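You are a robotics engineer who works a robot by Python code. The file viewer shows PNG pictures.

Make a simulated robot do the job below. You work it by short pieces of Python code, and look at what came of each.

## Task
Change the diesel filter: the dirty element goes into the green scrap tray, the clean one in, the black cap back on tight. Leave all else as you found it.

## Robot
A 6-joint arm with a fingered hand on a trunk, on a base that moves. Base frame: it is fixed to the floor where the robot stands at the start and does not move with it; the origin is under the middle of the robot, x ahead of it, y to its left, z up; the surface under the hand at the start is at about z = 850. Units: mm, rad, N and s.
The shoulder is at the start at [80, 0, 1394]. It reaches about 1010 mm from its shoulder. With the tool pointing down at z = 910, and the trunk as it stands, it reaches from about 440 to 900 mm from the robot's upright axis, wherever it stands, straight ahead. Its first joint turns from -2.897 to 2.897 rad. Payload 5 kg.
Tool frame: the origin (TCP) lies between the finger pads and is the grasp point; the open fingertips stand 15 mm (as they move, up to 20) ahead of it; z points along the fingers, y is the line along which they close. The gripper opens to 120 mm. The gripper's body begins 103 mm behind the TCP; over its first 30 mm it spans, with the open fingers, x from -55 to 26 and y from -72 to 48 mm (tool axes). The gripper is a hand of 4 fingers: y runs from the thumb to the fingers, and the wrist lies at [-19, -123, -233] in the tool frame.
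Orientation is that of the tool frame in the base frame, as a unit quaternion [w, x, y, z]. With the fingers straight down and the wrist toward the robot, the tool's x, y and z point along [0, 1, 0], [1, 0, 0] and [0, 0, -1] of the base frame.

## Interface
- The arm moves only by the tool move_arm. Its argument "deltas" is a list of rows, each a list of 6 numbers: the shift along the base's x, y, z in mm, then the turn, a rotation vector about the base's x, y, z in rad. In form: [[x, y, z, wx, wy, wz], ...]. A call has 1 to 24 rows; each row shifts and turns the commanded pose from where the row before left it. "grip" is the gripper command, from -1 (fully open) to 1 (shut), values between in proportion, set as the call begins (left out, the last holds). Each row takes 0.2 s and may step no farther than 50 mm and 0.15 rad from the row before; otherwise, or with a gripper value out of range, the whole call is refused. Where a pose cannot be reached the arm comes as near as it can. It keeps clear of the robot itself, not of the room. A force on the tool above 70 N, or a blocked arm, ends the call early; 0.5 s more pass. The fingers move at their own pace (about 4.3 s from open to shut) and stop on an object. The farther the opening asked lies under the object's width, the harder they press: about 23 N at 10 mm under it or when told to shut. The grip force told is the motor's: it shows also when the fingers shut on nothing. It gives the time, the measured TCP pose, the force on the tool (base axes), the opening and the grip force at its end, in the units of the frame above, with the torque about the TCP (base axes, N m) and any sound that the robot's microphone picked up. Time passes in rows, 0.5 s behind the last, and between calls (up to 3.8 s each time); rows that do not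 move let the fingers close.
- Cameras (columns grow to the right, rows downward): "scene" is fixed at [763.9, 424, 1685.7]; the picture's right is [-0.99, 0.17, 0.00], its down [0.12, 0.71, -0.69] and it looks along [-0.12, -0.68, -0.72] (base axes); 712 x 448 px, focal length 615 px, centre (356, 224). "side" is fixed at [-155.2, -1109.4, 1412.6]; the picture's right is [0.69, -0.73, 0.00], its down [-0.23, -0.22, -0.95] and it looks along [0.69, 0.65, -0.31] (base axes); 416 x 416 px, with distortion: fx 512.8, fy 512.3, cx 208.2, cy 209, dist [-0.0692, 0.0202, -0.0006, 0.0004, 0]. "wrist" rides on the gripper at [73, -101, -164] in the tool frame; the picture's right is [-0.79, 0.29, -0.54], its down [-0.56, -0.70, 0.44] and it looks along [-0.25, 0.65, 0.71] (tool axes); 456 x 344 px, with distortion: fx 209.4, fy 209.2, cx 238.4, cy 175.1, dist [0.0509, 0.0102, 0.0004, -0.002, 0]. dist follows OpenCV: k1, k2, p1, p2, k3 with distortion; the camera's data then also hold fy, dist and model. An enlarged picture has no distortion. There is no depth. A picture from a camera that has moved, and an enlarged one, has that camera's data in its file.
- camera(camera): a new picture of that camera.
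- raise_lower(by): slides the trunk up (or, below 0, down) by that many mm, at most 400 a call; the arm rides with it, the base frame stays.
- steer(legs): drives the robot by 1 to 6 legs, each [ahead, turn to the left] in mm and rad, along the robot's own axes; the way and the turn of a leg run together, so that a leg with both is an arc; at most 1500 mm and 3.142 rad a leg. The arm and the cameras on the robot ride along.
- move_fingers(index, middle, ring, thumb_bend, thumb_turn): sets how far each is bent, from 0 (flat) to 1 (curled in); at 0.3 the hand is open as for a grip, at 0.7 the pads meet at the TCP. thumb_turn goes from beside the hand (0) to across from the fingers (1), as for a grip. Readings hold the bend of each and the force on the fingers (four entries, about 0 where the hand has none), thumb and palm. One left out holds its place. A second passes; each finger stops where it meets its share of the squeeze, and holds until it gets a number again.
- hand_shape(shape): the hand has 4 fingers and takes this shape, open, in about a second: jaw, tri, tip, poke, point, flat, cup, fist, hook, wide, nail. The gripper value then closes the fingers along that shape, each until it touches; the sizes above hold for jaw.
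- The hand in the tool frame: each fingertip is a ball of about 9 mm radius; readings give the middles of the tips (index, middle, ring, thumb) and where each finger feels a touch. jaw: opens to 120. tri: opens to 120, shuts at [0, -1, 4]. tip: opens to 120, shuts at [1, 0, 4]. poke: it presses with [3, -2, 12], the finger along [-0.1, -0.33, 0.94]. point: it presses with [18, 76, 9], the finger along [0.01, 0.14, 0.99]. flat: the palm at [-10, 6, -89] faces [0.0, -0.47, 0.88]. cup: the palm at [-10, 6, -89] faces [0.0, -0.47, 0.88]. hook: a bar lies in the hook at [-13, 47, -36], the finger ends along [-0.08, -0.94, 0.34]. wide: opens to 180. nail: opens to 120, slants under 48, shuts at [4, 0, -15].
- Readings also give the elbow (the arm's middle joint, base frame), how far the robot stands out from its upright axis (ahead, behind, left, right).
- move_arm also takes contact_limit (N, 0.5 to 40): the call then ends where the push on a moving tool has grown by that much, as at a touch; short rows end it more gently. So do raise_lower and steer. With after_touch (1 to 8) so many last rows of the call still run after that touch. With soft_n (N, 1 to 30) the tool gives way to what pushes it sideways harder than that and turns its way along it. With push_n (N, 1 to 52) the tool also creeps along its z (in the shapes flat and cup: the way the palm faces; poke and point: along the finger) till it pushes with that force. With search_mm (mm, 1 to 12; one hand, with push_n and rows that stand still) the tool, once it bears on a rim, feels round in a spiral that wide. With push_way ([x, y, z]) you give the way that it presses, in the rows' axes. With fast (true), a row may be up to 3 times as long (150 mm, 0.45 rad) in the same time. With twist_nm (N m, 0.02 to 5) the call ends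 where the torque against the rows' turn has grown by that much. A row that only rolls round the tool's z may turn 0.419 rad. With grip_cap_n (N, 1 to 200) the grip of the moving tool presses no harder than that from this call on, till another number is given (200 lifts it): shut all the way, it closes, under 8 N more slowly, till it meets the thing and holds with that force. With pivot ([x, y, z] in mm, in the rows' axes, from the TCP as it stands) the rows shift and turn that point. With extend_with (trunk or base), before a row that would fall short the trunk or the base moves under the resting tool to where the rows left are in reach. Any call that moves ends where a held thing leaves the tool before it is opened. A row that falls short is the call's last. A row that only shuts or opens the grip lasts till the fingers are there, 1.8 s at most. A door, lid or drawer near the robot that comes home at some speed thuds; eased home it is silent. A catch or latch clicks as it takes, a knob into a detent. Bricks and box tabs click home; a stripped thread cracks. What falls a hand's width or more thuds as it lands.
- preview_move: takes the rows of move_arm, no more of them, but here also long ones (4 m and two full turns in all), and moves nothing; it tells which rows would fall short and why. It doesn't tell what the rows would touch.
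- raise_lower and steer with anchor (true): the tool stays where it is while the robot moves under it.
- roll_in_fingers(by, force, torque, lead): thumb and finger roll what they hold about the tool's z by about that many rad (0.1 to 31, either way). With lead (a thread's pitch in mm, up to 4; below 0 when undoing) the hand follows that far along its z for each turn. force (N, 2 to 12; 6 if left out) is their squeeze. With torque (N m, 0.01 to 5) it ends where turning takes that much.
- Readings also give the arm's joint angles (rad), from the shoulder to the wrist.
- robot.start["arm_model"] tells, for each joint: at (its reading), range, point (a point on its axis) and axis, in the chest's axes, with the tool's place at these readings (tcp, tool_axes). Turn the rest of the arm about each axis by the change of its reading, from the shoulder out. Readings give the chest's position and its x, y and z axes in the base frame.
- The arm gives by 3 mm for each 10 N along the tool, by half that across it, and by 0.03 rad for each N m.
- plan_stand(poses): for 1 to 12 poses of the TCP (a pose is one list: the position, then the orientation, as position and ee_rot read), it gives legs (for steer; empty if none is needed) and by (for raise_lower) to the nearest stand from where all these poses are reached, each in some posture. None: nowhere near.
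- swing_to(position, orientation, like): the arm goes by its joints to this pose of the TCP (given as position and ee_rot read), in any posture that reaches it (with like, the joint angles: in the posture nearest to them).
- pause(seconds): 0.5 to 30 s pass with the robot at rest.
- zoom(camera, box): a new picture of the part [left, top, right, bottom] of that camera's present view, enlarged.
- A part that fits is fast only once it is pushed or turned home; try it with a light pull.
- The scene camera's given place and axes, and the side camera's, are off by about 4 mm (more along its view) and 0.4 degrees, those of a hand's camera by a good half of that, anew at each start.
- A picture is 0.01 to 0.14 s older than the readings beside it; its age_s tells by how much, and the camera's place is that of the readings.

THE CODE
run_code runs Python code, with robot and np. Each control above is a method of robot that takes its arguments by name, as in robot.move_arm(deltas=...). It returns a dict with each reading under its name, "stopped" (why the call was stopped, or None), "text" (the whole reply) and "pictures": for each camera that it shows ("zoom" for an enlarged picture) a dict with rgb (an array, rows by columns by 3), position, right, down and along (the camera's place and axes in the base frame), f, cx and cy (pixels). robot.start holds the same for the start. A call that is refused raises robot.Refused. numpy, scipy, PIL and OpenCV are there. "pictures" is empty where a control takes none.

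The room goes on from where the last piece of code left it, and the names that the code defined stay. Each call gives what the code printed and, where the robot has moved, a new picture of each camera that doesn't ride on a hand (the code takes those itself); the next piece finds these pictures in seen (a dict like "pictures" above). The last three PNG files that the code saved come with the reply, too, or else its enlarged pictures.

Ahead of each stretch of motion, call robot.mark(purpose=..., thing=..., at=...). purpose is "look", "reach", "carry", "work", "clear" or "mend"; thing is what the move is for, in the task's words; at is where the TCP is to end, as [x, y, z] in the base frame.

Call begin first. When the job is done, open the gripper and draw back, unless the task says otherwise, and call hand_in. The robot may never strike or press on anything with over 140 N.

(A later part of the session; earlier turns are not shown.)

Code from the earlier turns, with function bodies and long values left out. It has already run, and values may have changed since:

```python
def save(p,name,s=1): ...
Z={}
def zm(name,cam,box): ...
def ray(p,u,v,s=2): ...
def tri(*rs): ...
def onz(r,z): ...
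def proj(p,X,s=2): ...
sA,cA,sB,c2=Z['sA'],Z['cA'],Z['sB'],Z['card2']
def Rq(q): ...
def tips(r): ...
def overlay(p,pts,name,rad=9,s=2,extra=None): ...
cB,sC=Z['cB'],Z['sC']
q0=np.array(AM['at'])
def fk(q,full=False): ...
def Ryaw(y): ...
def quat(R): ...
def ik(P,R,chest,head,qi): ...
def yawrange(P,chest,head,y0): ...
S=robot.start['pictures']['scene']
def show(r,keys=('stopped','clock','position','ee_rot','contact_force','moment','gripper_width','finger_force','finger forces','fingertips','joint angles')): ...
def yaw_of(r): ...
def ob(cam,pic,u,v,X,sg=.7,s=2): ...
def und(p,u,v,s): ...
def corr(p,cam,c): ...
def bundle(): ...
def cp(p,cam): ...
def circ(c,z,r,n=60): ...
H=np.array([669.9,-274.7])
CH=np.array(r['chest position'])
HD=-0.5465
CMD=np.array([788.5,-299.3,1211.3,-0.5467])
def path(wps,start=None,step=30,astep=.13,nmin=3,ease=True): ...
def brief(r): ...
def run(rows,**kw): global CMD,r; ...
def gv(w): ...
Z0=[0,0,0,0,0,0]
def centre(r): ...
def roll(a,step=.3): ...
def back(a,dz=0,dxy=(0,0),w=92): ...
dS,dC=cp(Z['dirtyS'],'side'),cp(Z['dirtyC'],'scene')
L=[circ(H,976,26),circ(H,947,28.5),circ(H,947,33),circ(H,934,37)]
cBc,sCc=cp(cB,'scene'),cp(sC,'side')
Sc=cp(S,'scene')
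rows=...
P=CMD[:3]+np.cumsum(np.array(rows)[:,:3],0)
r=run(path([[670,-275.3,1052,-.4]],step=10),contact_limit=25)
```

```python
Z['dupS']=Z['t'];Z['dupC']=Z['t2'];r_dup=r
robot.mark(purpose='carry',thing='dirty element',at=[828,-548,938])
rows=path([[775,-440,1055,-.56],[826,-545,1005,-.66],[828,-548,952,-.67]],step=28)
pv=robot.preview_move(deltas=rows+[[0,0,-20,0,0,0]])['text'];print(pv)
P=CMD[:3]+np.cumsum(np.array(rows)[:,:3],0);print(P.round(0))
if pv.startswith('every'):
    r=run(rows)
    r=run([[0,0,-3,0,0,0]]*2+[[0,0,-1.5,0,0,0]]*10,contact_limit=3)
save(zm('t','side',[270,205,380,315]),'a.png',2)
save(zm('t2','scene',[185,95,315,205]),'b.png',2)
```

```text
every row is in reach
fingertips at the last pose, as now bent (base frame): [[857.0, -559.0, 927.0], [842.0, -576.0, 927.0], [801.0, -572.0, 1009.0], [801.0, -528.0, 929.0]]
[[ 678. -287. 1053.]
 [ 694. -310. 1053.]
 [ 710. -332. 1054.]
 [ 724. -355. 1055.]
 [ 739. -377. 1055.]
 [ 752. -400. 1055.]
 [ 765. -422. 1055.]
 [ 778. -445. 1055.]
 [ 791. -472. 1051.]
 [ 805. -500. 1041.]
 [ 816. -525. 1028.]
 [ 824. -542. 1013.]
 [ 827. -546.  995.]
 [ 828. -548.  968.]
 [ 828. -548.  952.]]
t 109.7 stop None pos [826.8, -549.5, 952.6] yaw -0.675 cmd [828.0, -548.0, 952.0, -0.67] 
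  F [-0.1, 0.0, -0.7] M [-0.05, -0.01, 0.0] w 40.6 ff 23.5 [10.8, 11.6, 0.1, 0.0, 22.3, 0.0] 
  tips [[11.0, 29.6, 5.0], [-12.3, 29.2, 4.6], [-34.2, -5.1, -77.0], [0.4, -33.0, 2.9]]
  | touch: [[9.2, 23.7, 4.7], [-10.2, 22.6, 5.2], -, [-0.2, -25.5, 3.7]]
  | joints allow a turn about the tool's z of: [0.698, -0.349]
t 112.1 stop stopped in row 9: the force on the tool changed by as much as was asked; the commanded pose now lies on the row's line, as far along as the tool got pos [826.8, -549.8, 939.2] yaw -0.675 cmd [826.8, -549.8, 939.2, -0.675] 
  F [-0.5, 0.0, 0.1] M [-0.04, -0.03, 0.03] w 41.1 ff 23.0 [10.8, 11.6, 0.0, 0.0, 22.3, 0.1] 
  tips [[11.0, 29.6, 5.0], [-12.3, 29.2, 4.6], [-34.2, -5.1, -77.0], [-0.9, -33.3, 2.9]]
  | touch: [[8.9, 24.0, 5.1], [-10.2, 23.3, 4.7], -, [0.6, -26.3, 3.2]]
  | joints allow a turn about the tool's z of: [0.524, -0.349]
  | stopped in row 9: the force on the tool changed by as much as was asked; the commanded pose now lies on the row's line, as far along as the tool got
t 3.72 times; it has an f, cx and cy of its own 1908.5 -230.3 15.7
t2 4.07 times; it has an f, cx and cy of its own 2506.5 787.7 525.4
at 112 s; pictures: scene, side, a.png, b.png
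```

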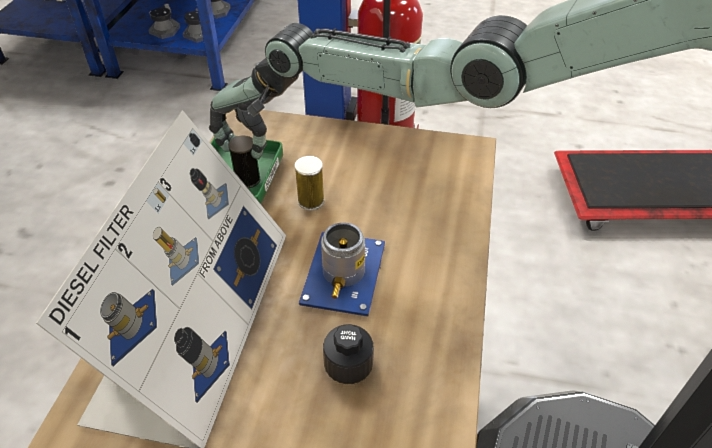

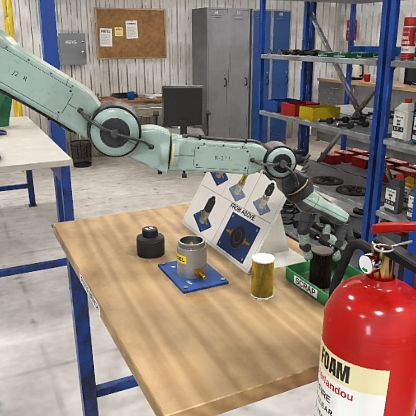

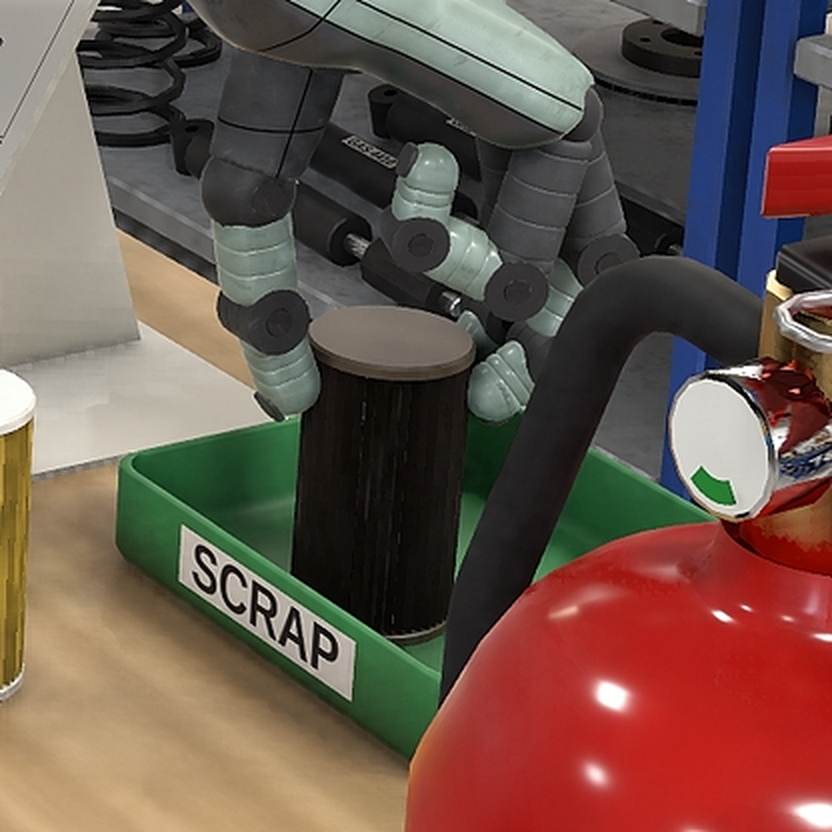

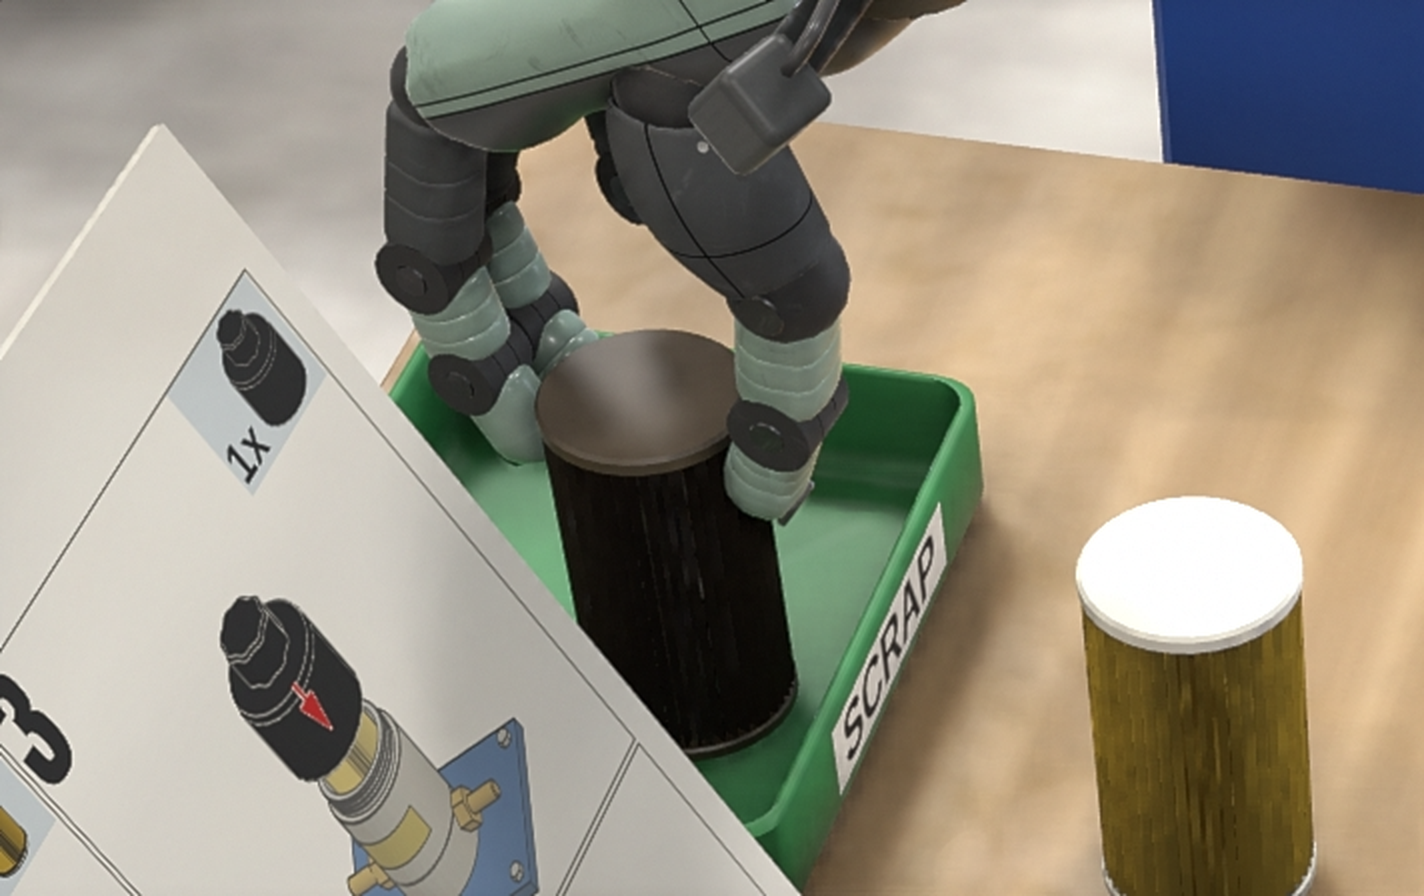

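```python
print(tri(ray(cp(Z['t'],'side'),391,337),ray(cp(Z['t2'],'scene'),645,397)), r['position'])
print(tri(ray(cp(Z['dupS'],'side'),374,273),ray(cp(Z['dupC'],'scene'),693,198)), r_dup['position'])
robot.mark(purpose='clear',thing='dirty element',at=[826,-549,980])
r=run([Z0],grip=gv(76))
robot.mark(purpose='reach',thing='clean element',at=[706.2,-468.6,935])
rows=path([[826,-549.3,972,-.675],[768,-510,995,-.62],[707.2,-469.3,972,-.57],[706.2,-468.6,935,-.56]],step=19)
P=CMD[:3]+np.cumsum(np.array(rows)[:,:3],0);print(P.round(0))
r=run(rows)
save(zm('t','side',[225,205,345,325]),'a.png',2)
save(zm('t2','scene',[215,115,365,220]),'b.png',2)
```

```text
(array([ 827.1, -546.6,  948.8]), [0.4, 0.4]) [826.8, -549.8, 939.2]
(array([ 669.2, -273.7, 1062. ]), [0.1, 0.1]) [669.1, -275.7, 1052.0]
t 113.7 stop None pos [827.1, -549.9, 938.9] yaw -0.675 cmd [826.8, -549.8, 939.2, -0.675] 
  F [0.0, -0.1, -0.5] M [0.02, 0.02, 0.04] w 75.6 ff 0.1 [0.0, 0.0, 0.1, 0.1, 0.0, 0.0] 
  tips [[11.1, 47.2, 5.1], [-10.7, 47.4, 4.9], [-33.6, -8.0, -65.7], [0.5, -47.9, 3.3]]
  | mean force: [-0.03, 0.07, 0.4]
  | joints allow a turn about the tool's z of: [0.524, -0.349]
[[ 827. -550.  950.]
 [ 826. -549.  969.]
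 [ 822. -547.  978.]
 [ 809. -538.  986.]
 [ 791. -525.  992.]
 [ 773. -513.  995.]
 [ 757. -502.  994.]
 [ 738. -490.  990.]
 [ 720. -478.  984.]
 [ 709. -471.  976.]
 [ 707. -469.  966.]
 [ 706. -469.  946.]
 [ 706. -469.  935.]]
t 116.7 stop None pos [705.1, -467.8, 933.6] yaw -0.562 cmd [706.2, -468.6, 935.0, -0.56] 
  F [-0.2, -1.0, -0.7] M [-0.02, -0.03, 0.01] w 75.8 ff 0.1 [0.1, 0.1, 0.0, 0.1, 0.0, 0.0] 
  tips [[11.1, 47.2, 5.1], [-11.3, 46.6, 5.2], [-33.6, -8.0, -65.7], [0.5, -47.9, 3.3]]
  | joints allow a turn about the tool's z of: [1.92, -1.396]
t 3.43 times; it has an f, cx and cy of its own 1760.2 -57.8 13.8
t2 4.27 times; it has an f, cx and cy of its own 2625.9 637.6 465.1
at 117 s; pictures: scene, side, a.png, b.png
```

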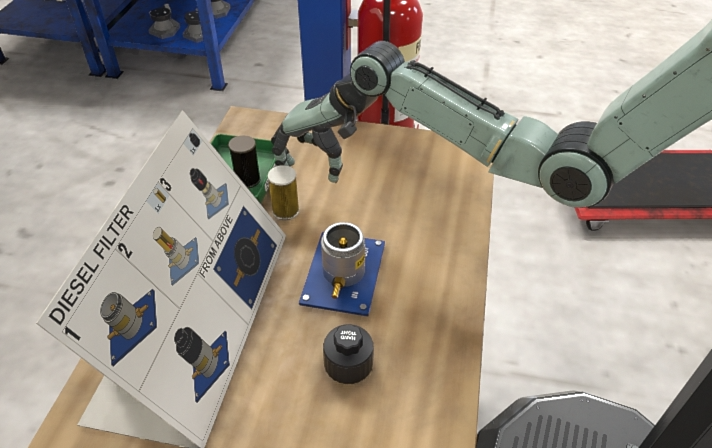

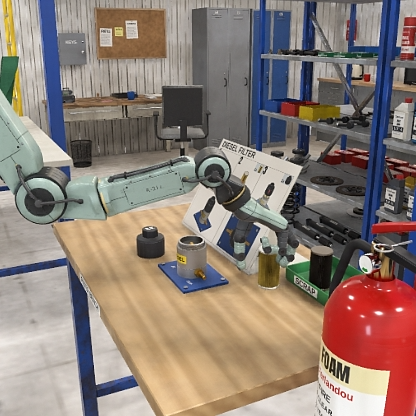

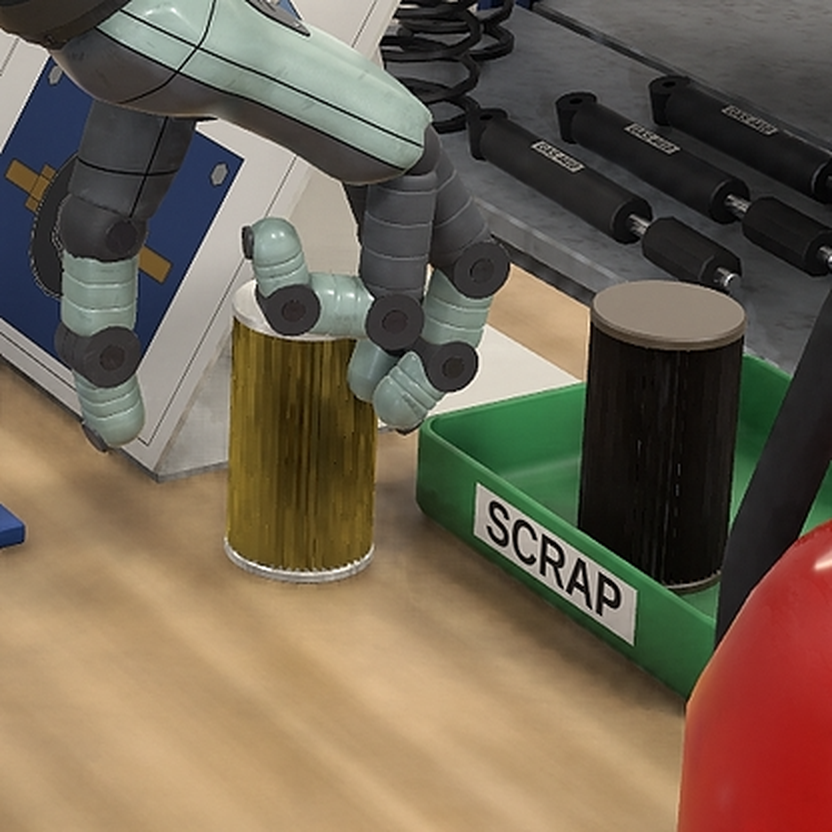

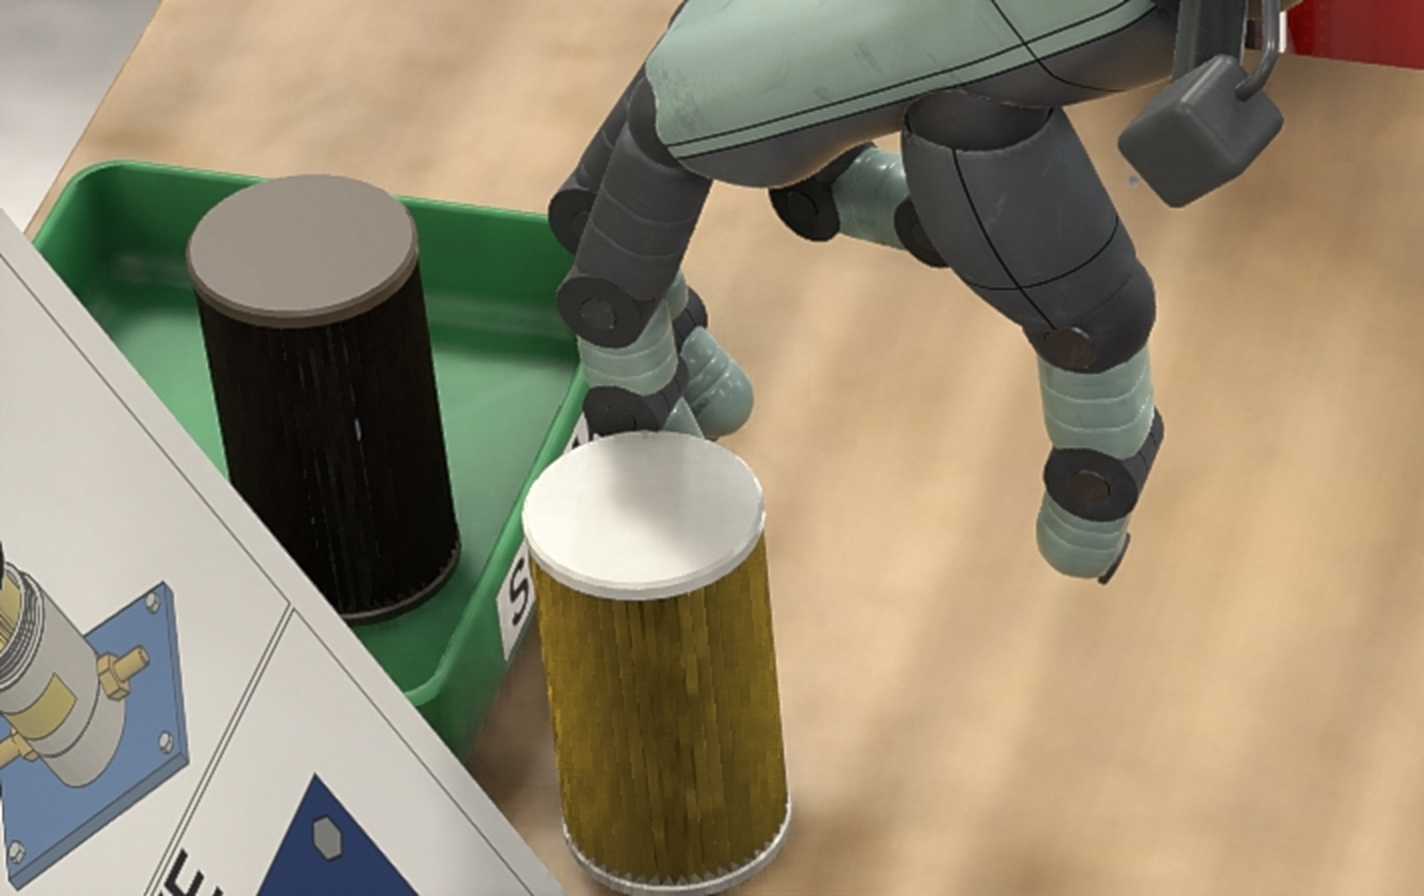

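```python
eS,eC=cp(Z['t'],'side'),cp(Z['t2'],'scene')
print(onz(ray(eC,644,509),945.1), tri(ray(eS,306,308),ray(eC,644,509)))
E2=onz(ray(eC,644,509),945.1)[:2]
zm('eS','side',[232,225,312,305]);zm('eC','scene',[230,150,350,228])
L=[circ(E2,945,26),circ(E2,852,26)]
overlay(cp(Z['eS'],'side'),tips(r),'a.png',extra=L);overlay(cp(Z['eC'],'scene'),tips(r),'b.png',extra=L)
Z['w3']=robot.camera(camera='wrist')['pictures']['wrist'];save(Z['w3'],'c.png',3)
print(tips(r), np.linalg.norm(tips(r)[:,:2]-E2,axis=1))
print(r['text'])
```

```text
[ 757.4 -447.2  945.1] (array([ 756.9, -448.2,  943.5]), [0.8, 0.8])
eS 5.16 times; it has an f, cx and cy of its own 2644.9 -122.5 -82.7
eC 5.74 times; it has an f, cx and cy of its own 3534.8 735.1 425.0
[[ 750.9594 -483.57    928.572 ]
 [ 738.5145 -502.2046  928.4926]
 [ 680.3612 -491.8528  999.3183]
 [ 664.8382 -441.8562  930.2156]] [36.9358 58.1564 89.0441 92.7159]
clock: 116.7
position: [705.1, -467.8, 933.6]
ee_rot: [0.001, 0.875, 0.483, 0.0]
contact_force: [-0.2, -1.0, -0.7]
moment: [-0.02, -0.03, 0.01]
gripper_width: 75.8
finger_force: 0.1
shape: tri
bend: [0.45, 0.45, 0.95, 0.45, 0.99]
finger forces: [0.1, 0.1, 0.0, 0.1, 0.0, 0.0]
fingertips: [[11.1, 47.2, 5.1], [-11.3, 46.6, 5.2], [-33.6, -8.0, -65.7], [0.5, -47.9, 3.3]]
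joint angles: [0.166, 0.375, 0.0, 1.449, 0.098, -1.185, -0.159]
elbow: [333.6, -194.7, 1117.7]
joints allow a turn about the tool's z of: [1.92, -1.396]
trunk travel left (down, up): [-763.0, 77.0]
robot x, y, heading: [127.0, -37.6, -0.547]
stands out: [805.0, 296.0, 338.0, 338.0]
chest position: [125.1, -34.4, 1483.2]
chest axes: [[0.8545, -0.5195, 0.0], [0.5195, 0.8545, 0.0], [0.0, 0.0, 1.0]]
at 117 s; pictures: a.png, b.png, c.png
```

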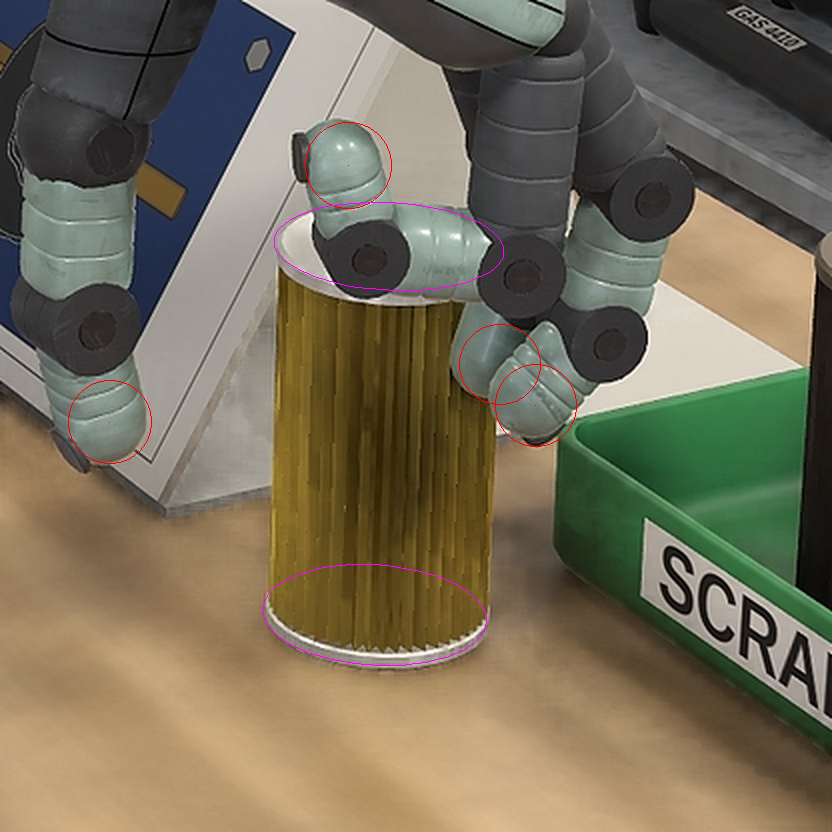

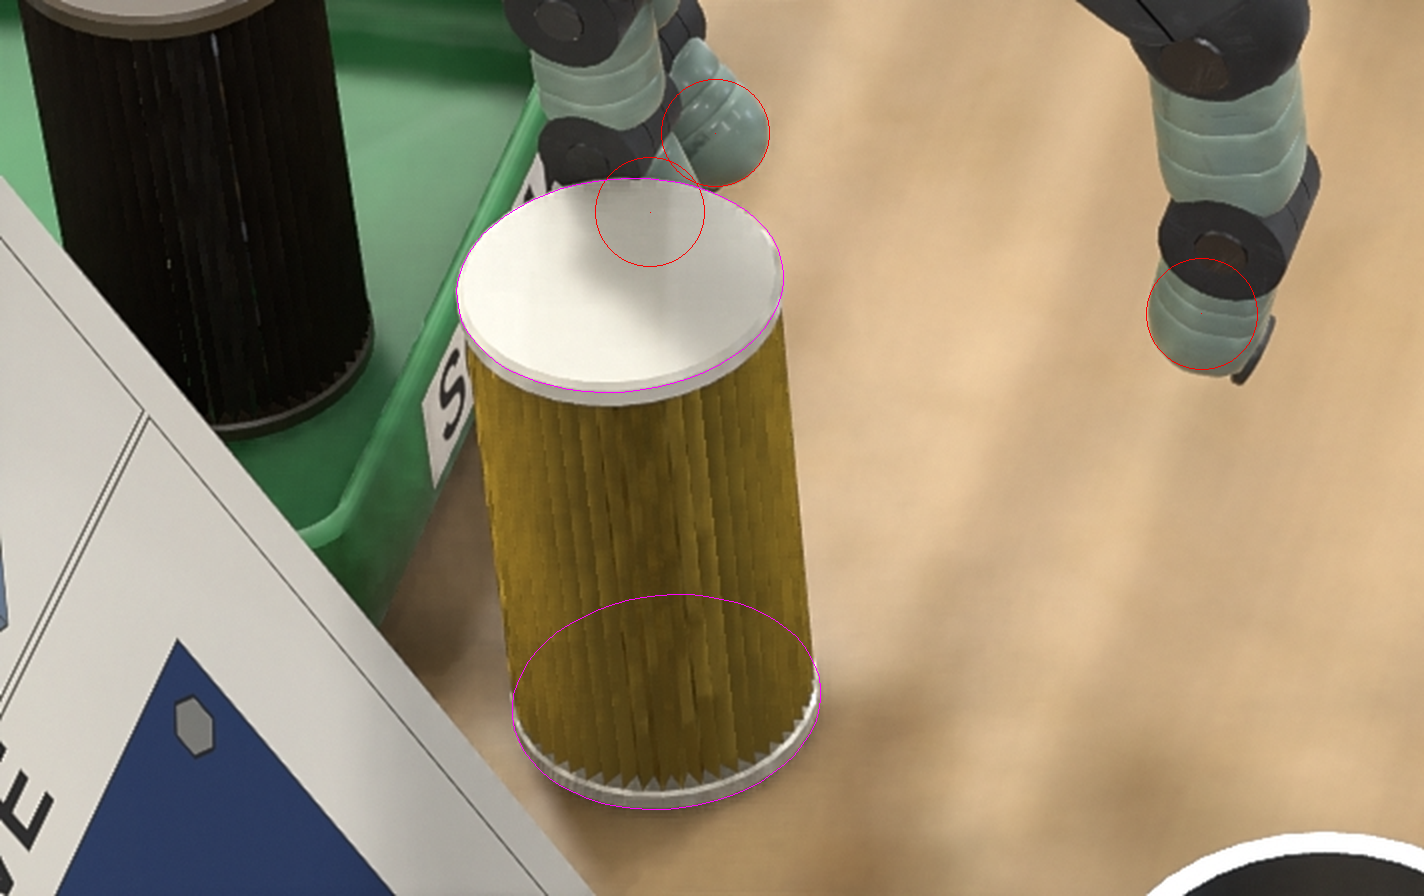

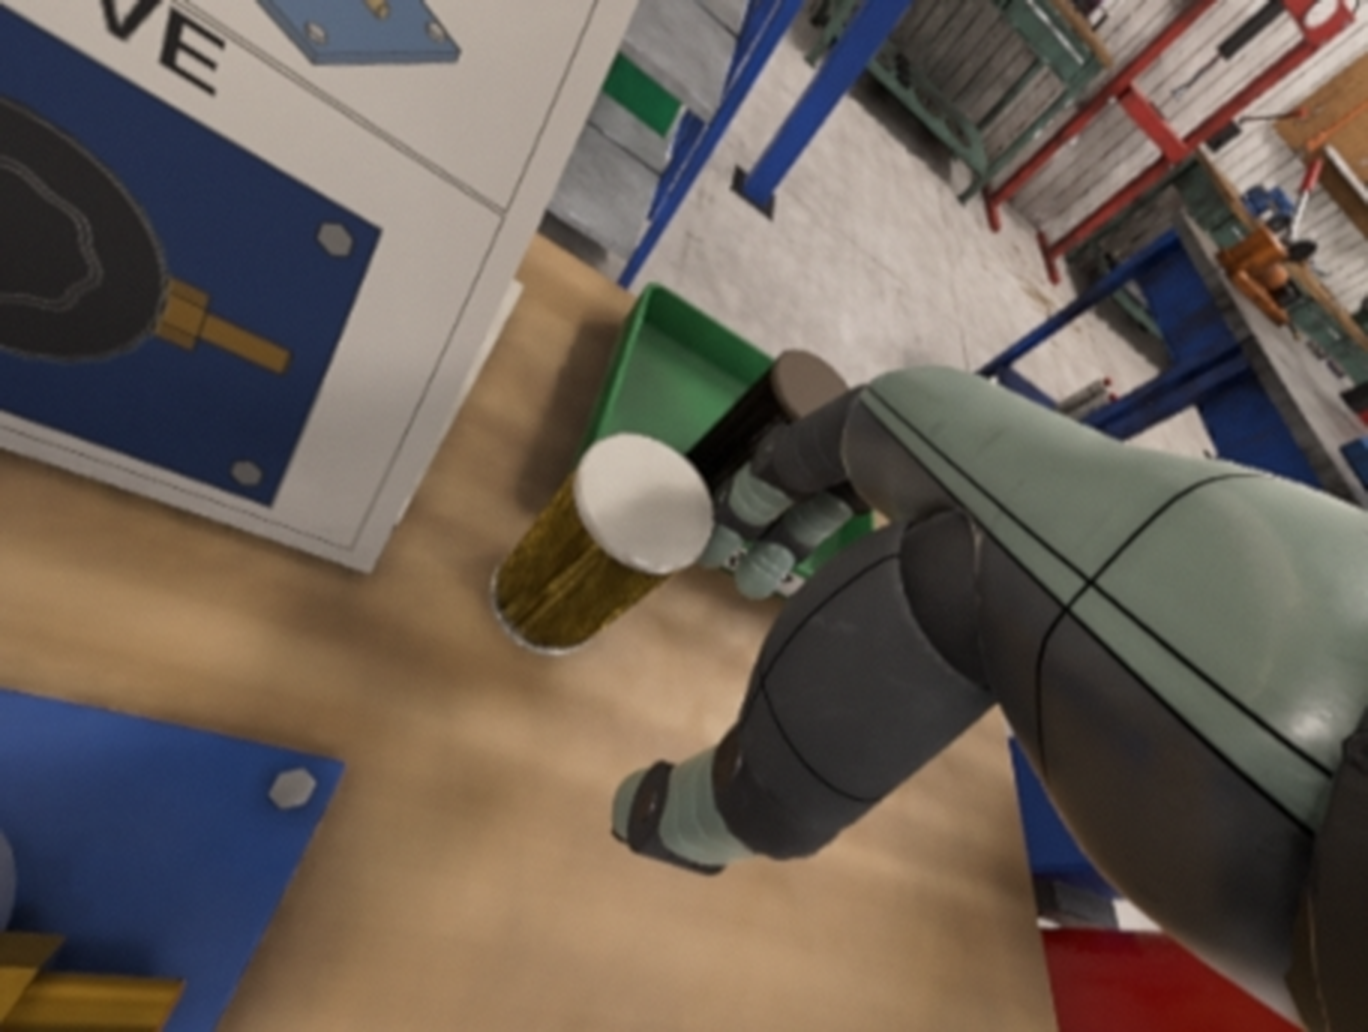

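```python
robot.mark(purpose='mend',thing='clean element',at=[757.2,-448.8,935])
rows=path([[704.5,-473,950,-.56],[706,-473,972,-.55],[732,-461,985,-.49],[756.6,-449.2,972,-.43],[757.2,-448.8,935.5,-.42]],step=14)
P=CMD[:3]+np.cumsum(np.array(rows)[:,:3],0);print(P.round(0))
r=run(rows)
zm('eS','side',[232,225,312,305]);zm('eC','scene',[230,150,350,228])
overlay(cp(Z['eS'],'side'),tips(r),'a.png',extra=L);overlay(cp(Z['eC'],'scene'),tips(r),'b.png',extra=L)
```

```text
[[ 705. -471.  941.]
 [ 705. -473.  955.]
 [ 706. -473.  969.]
 [ 711. -471.  978.]
 [ 724. -465.  984.]
 [ 737. -459.  984.]
 [ 751. -452.  979.]
 [ 757. -449.  970.]
 [ 757. -449.  959.]
 [ 757. -449.  944.]
 [ 757. -449.  936.]]
t 119.3 stop None pos [757.1, -446.5, 933.7] yaw -0.418 cmd [757.2, -448.8, 935.5, -0.42] 
  F [0.7, -0.2, 0.3] M [-0.01, 0.0, -0.01] w 75.8 ff 0.1 [0.0, 0.0, 0.0, 0.0, 0.0, 0.1] 
  tips [[11.1, 47.2, 5.1], [-11.3, 46.6, 5.2], [-33.6, -8.0, -65.7], [0.5, -47.9, 3.3]]
  | joints allow a turn about the tool's z of: [1.745, -1.222]
eS 5.16 times; it has an f, cx and cy of its own 2644.9 -122.5 -82.7
eC 5.74 times; it has an f, cx and cy of its own 3534.8 735.1 425.0
at 119 s; pictures: scene, side, a.png, b.png
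```

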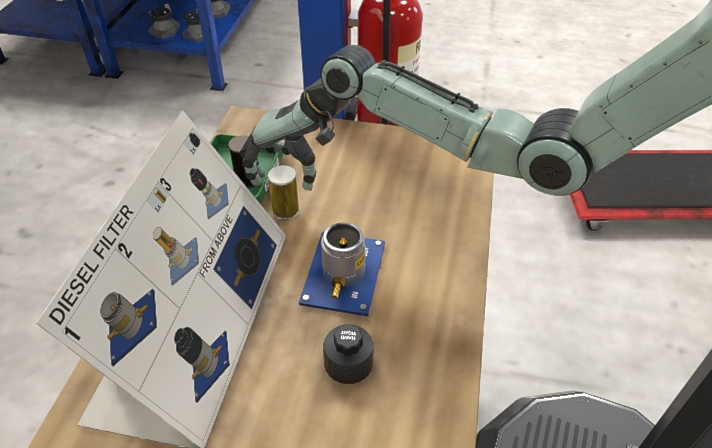

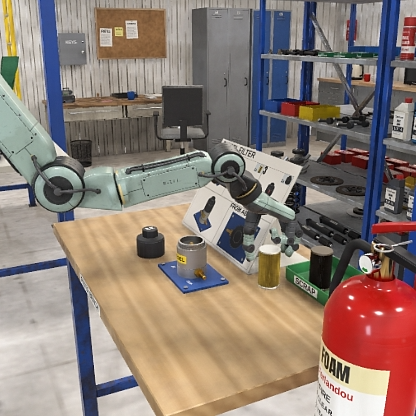

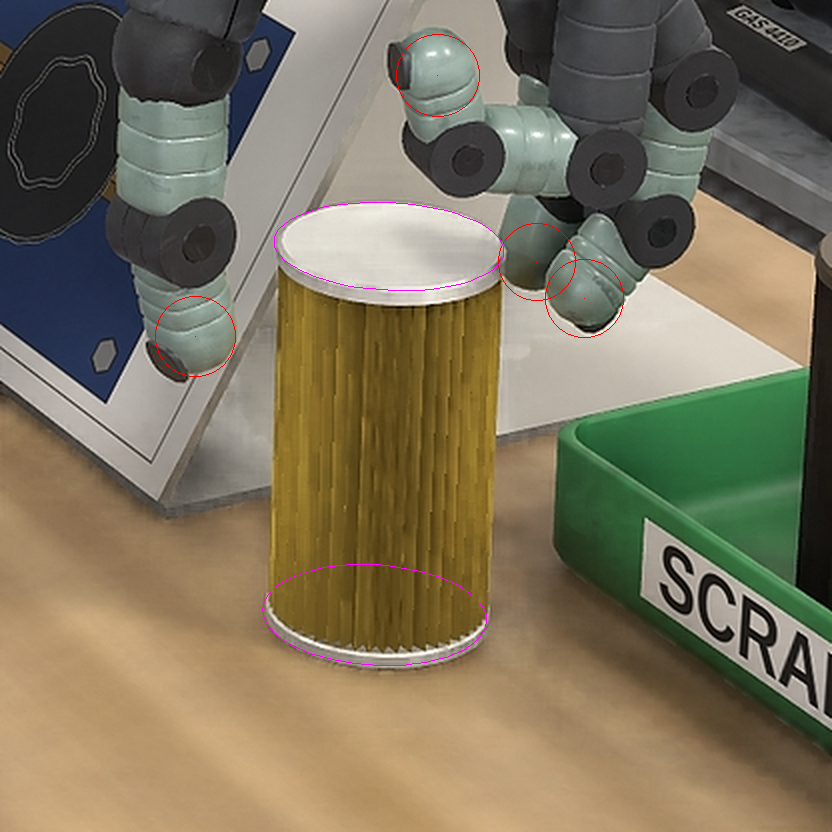

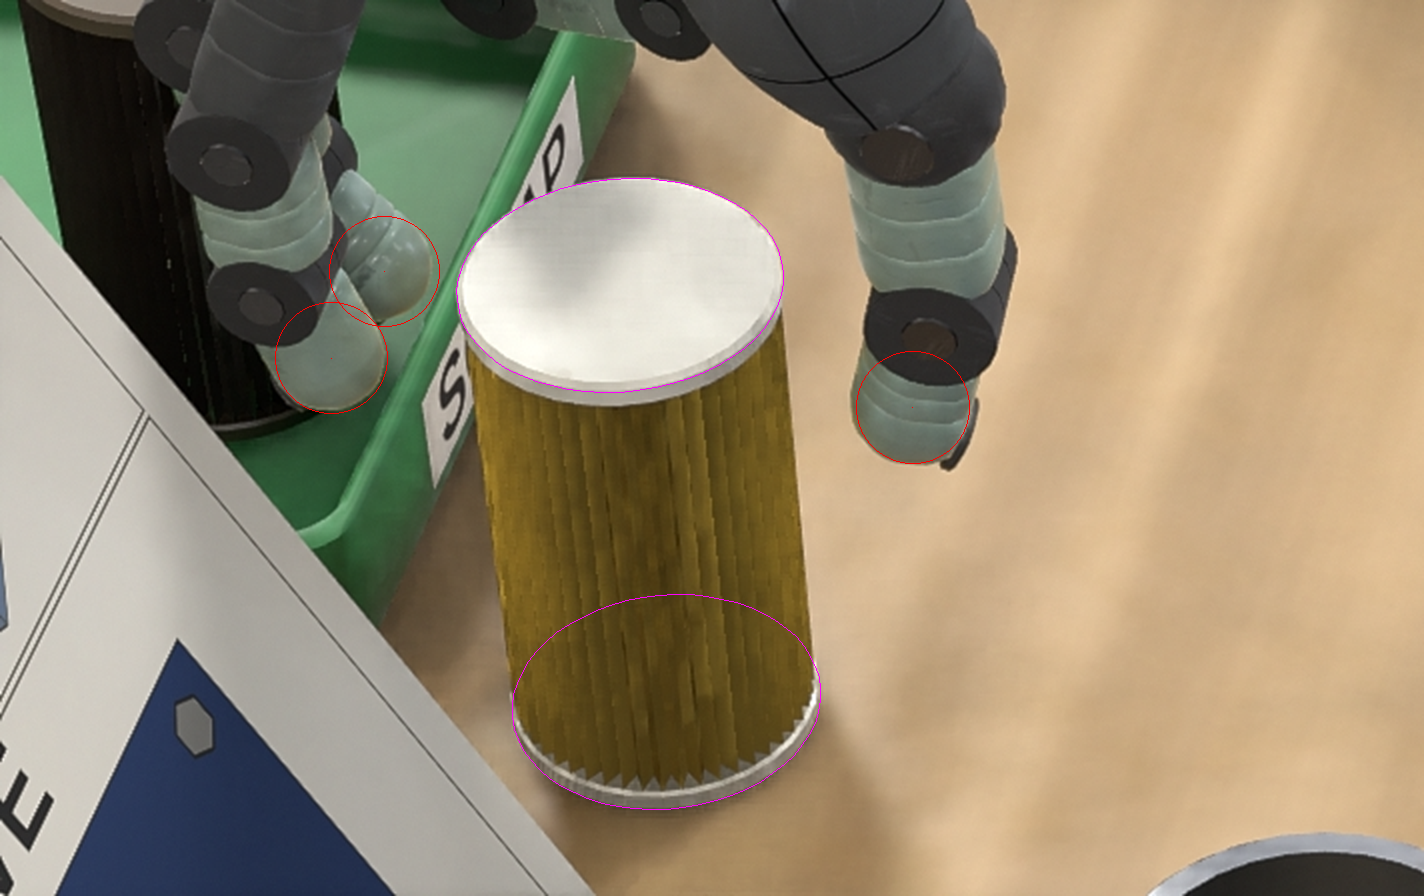

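```python
robot.mark(purpose='reach',thing='clean element',at=[757.2,-448.8,935])
r=run([Z0],grip=gv(30));print(centre(r))
zm('eS','side',[232,225,312,305]);zm('eC','scene',[230,150,350,228])
overlay(cp(Z['eS'],'side'),[],'a.png',extra=L);overlay(cp(Z['eC'],'scene'),[],'b.png',extra=L)
```

```text
t 121.0 stop None pos [757.1, -446.4, 933.8] yaw -0.419 cmd [757.2, -448.8, 935.5, -0.42] 
  F [-0.5, 0.3, 0.0] M [-0.02, -0.02, -0.01] w 40.5 ff 22.7 [10.1, 10.9, 0.1, 0.1, 20.8, 0.0] 
  tips [[11.5, 27.6, 5.2], [-11.1, 29.6, 5.1], [-33.8, -7.3, -73.4], [0.1, -32.6, 3.2]]
  | mean force: [0.1, 0.07, 0.28]
  | touch: [[9.9, 22.6, 5.4], [-9.6, 23.7, 4.2], -, [-0.8, -25.9, 2.7]]
  | joints allow a turn about the tool's z of: [1.745, -1.222]
(array([-2.4146, -0.9444]), np.float64(31.755293527213986), array([ 755.2556, -448.2221,  933.7837]))
eS 5.16 times; it has an f, cx and cy of its own 2644.9 -122.5 -82.7
eC 5.74 times; it has an f, cx and cy of its own 3534.8 735.1 425.0
at 121 s; pictures: scene, side, a.png, b.png
```

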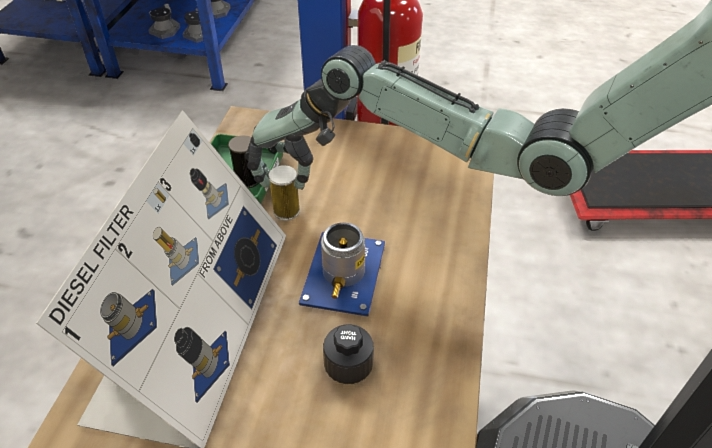

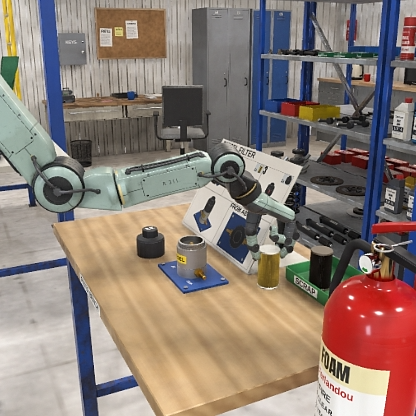

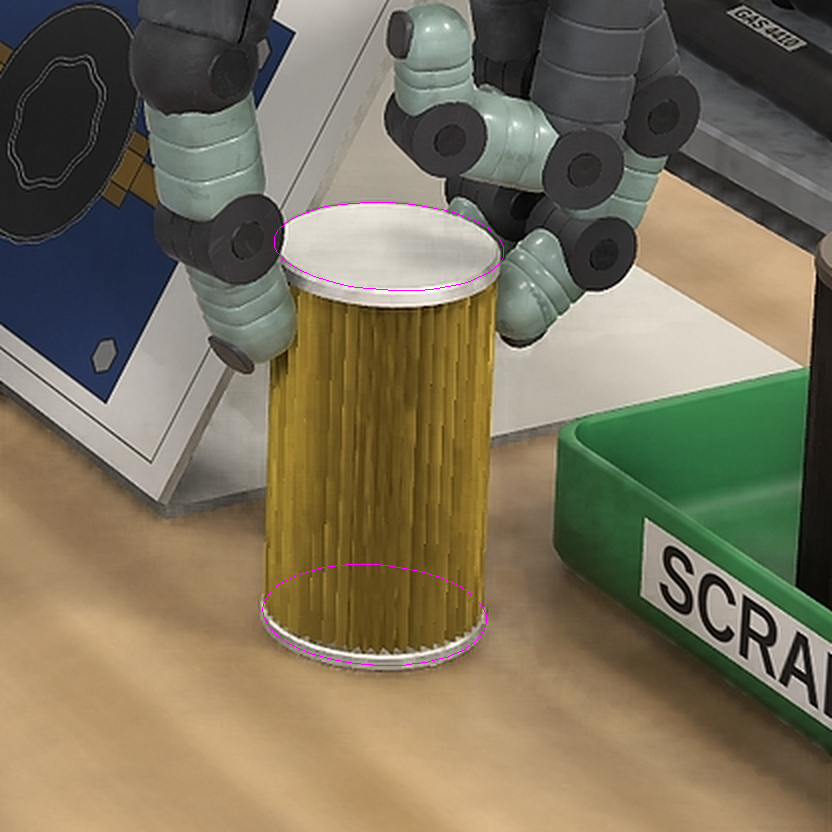

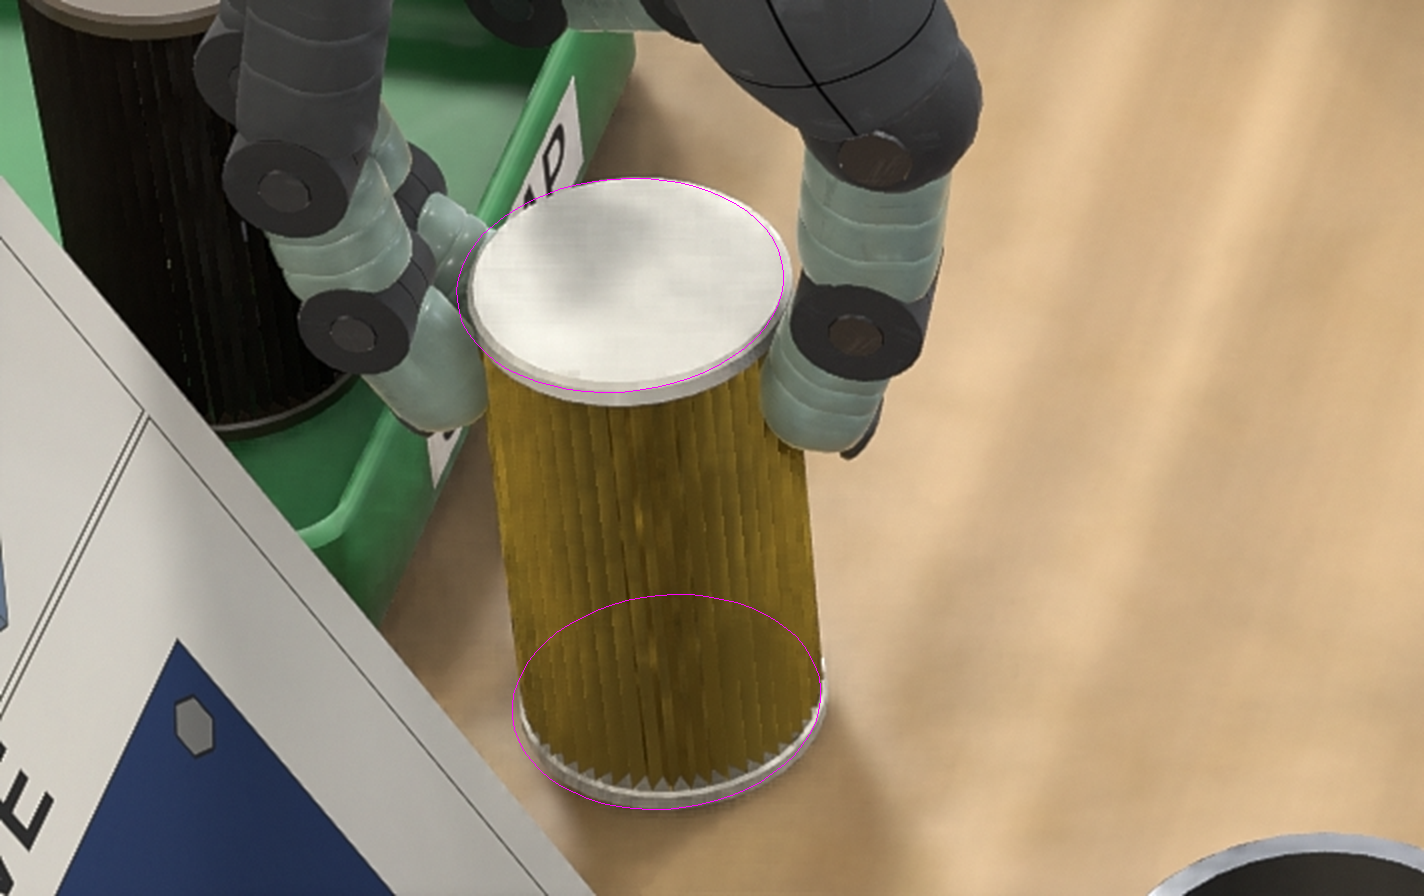

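```python
robot.mark(purpose='carry',thing='clean element',at=[670.5,-274.7,966])
rows=path([[756,-448,975,-.42],[725,-415,1035,-.42],[688,-330,1055,-.41],[670.8,-276,1050,-.4],[670.5,-274.7,1039,-.4]],step=22)
P=CMD[:3]+np.cumsum(np.array(rows)[:,:3],0);print(P.round(0))
r=run(rows)
zm('iS','side',[150,175,235,260]);zm('iC','scene',[290,170,400,265])
zb=r['position'][2]-82
L=[circ(H,zb+93,26),circ(H,zb,26),circ(H,946.6,28.3)]
overlay(cp(Z['iS'],'side'),[],'a.png',extra=L);overlay(cp(Z['iC'],'scene'),[],'b.png',extra=L)
```

```text
[[ 757. -449.  947.]
 [ 756. -448.  968.]
 [ 754. -446.  988.]
 [ 745. -438. 1008.]
 [ 734. -426. 1025.]
 [ 724. -413. 1036.]
 [ 715. -398. 1043.]
 [ 707. -379. 1049.]
 [ 698. -357. 1053.]
 [ 690. -336. 1055.]
 [ 683. -314. 1055.]
 [ 675. -290. 1053.]
 [ 671. -276. 1050.]
 [ 671. -275. 1039.]]
t 124.3 stop None pos [672.0, -273.5, 1038.3] yaw -0.399 cmd [670.5, -274.7, 1039.0, -0.4] 
  F [1.3, 0.5, -0.8] M [0.01, 0.0, 0.03] w 40.5 ff 23.5 [9.7, 10.5, 0.0, 0.1, 20.7, 0.0] 
  tips [[11.5, 27.6, 5.2], [-11.1, 29.6, 5.1], [-33.6, -4.8, -78.4], [0.1, -32.6, 3.2]]
  | touch: [[9.6, 21.8, 5.8], [-9.7, 24.3, 4.4], -, [-0.6, -25.5, 3.0]]
  | joints allow a turn about the tool's z of: [1.222, -1.396]
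iS 4.88 times; it has an f, cx and cy of its own 2501.5 284.6 166.2
iC 4.72 times; it has an f, cx and cy of its own 2902.3 407.9 254.7
at 124 s; pictures: scene, side, a.png, b.png
```

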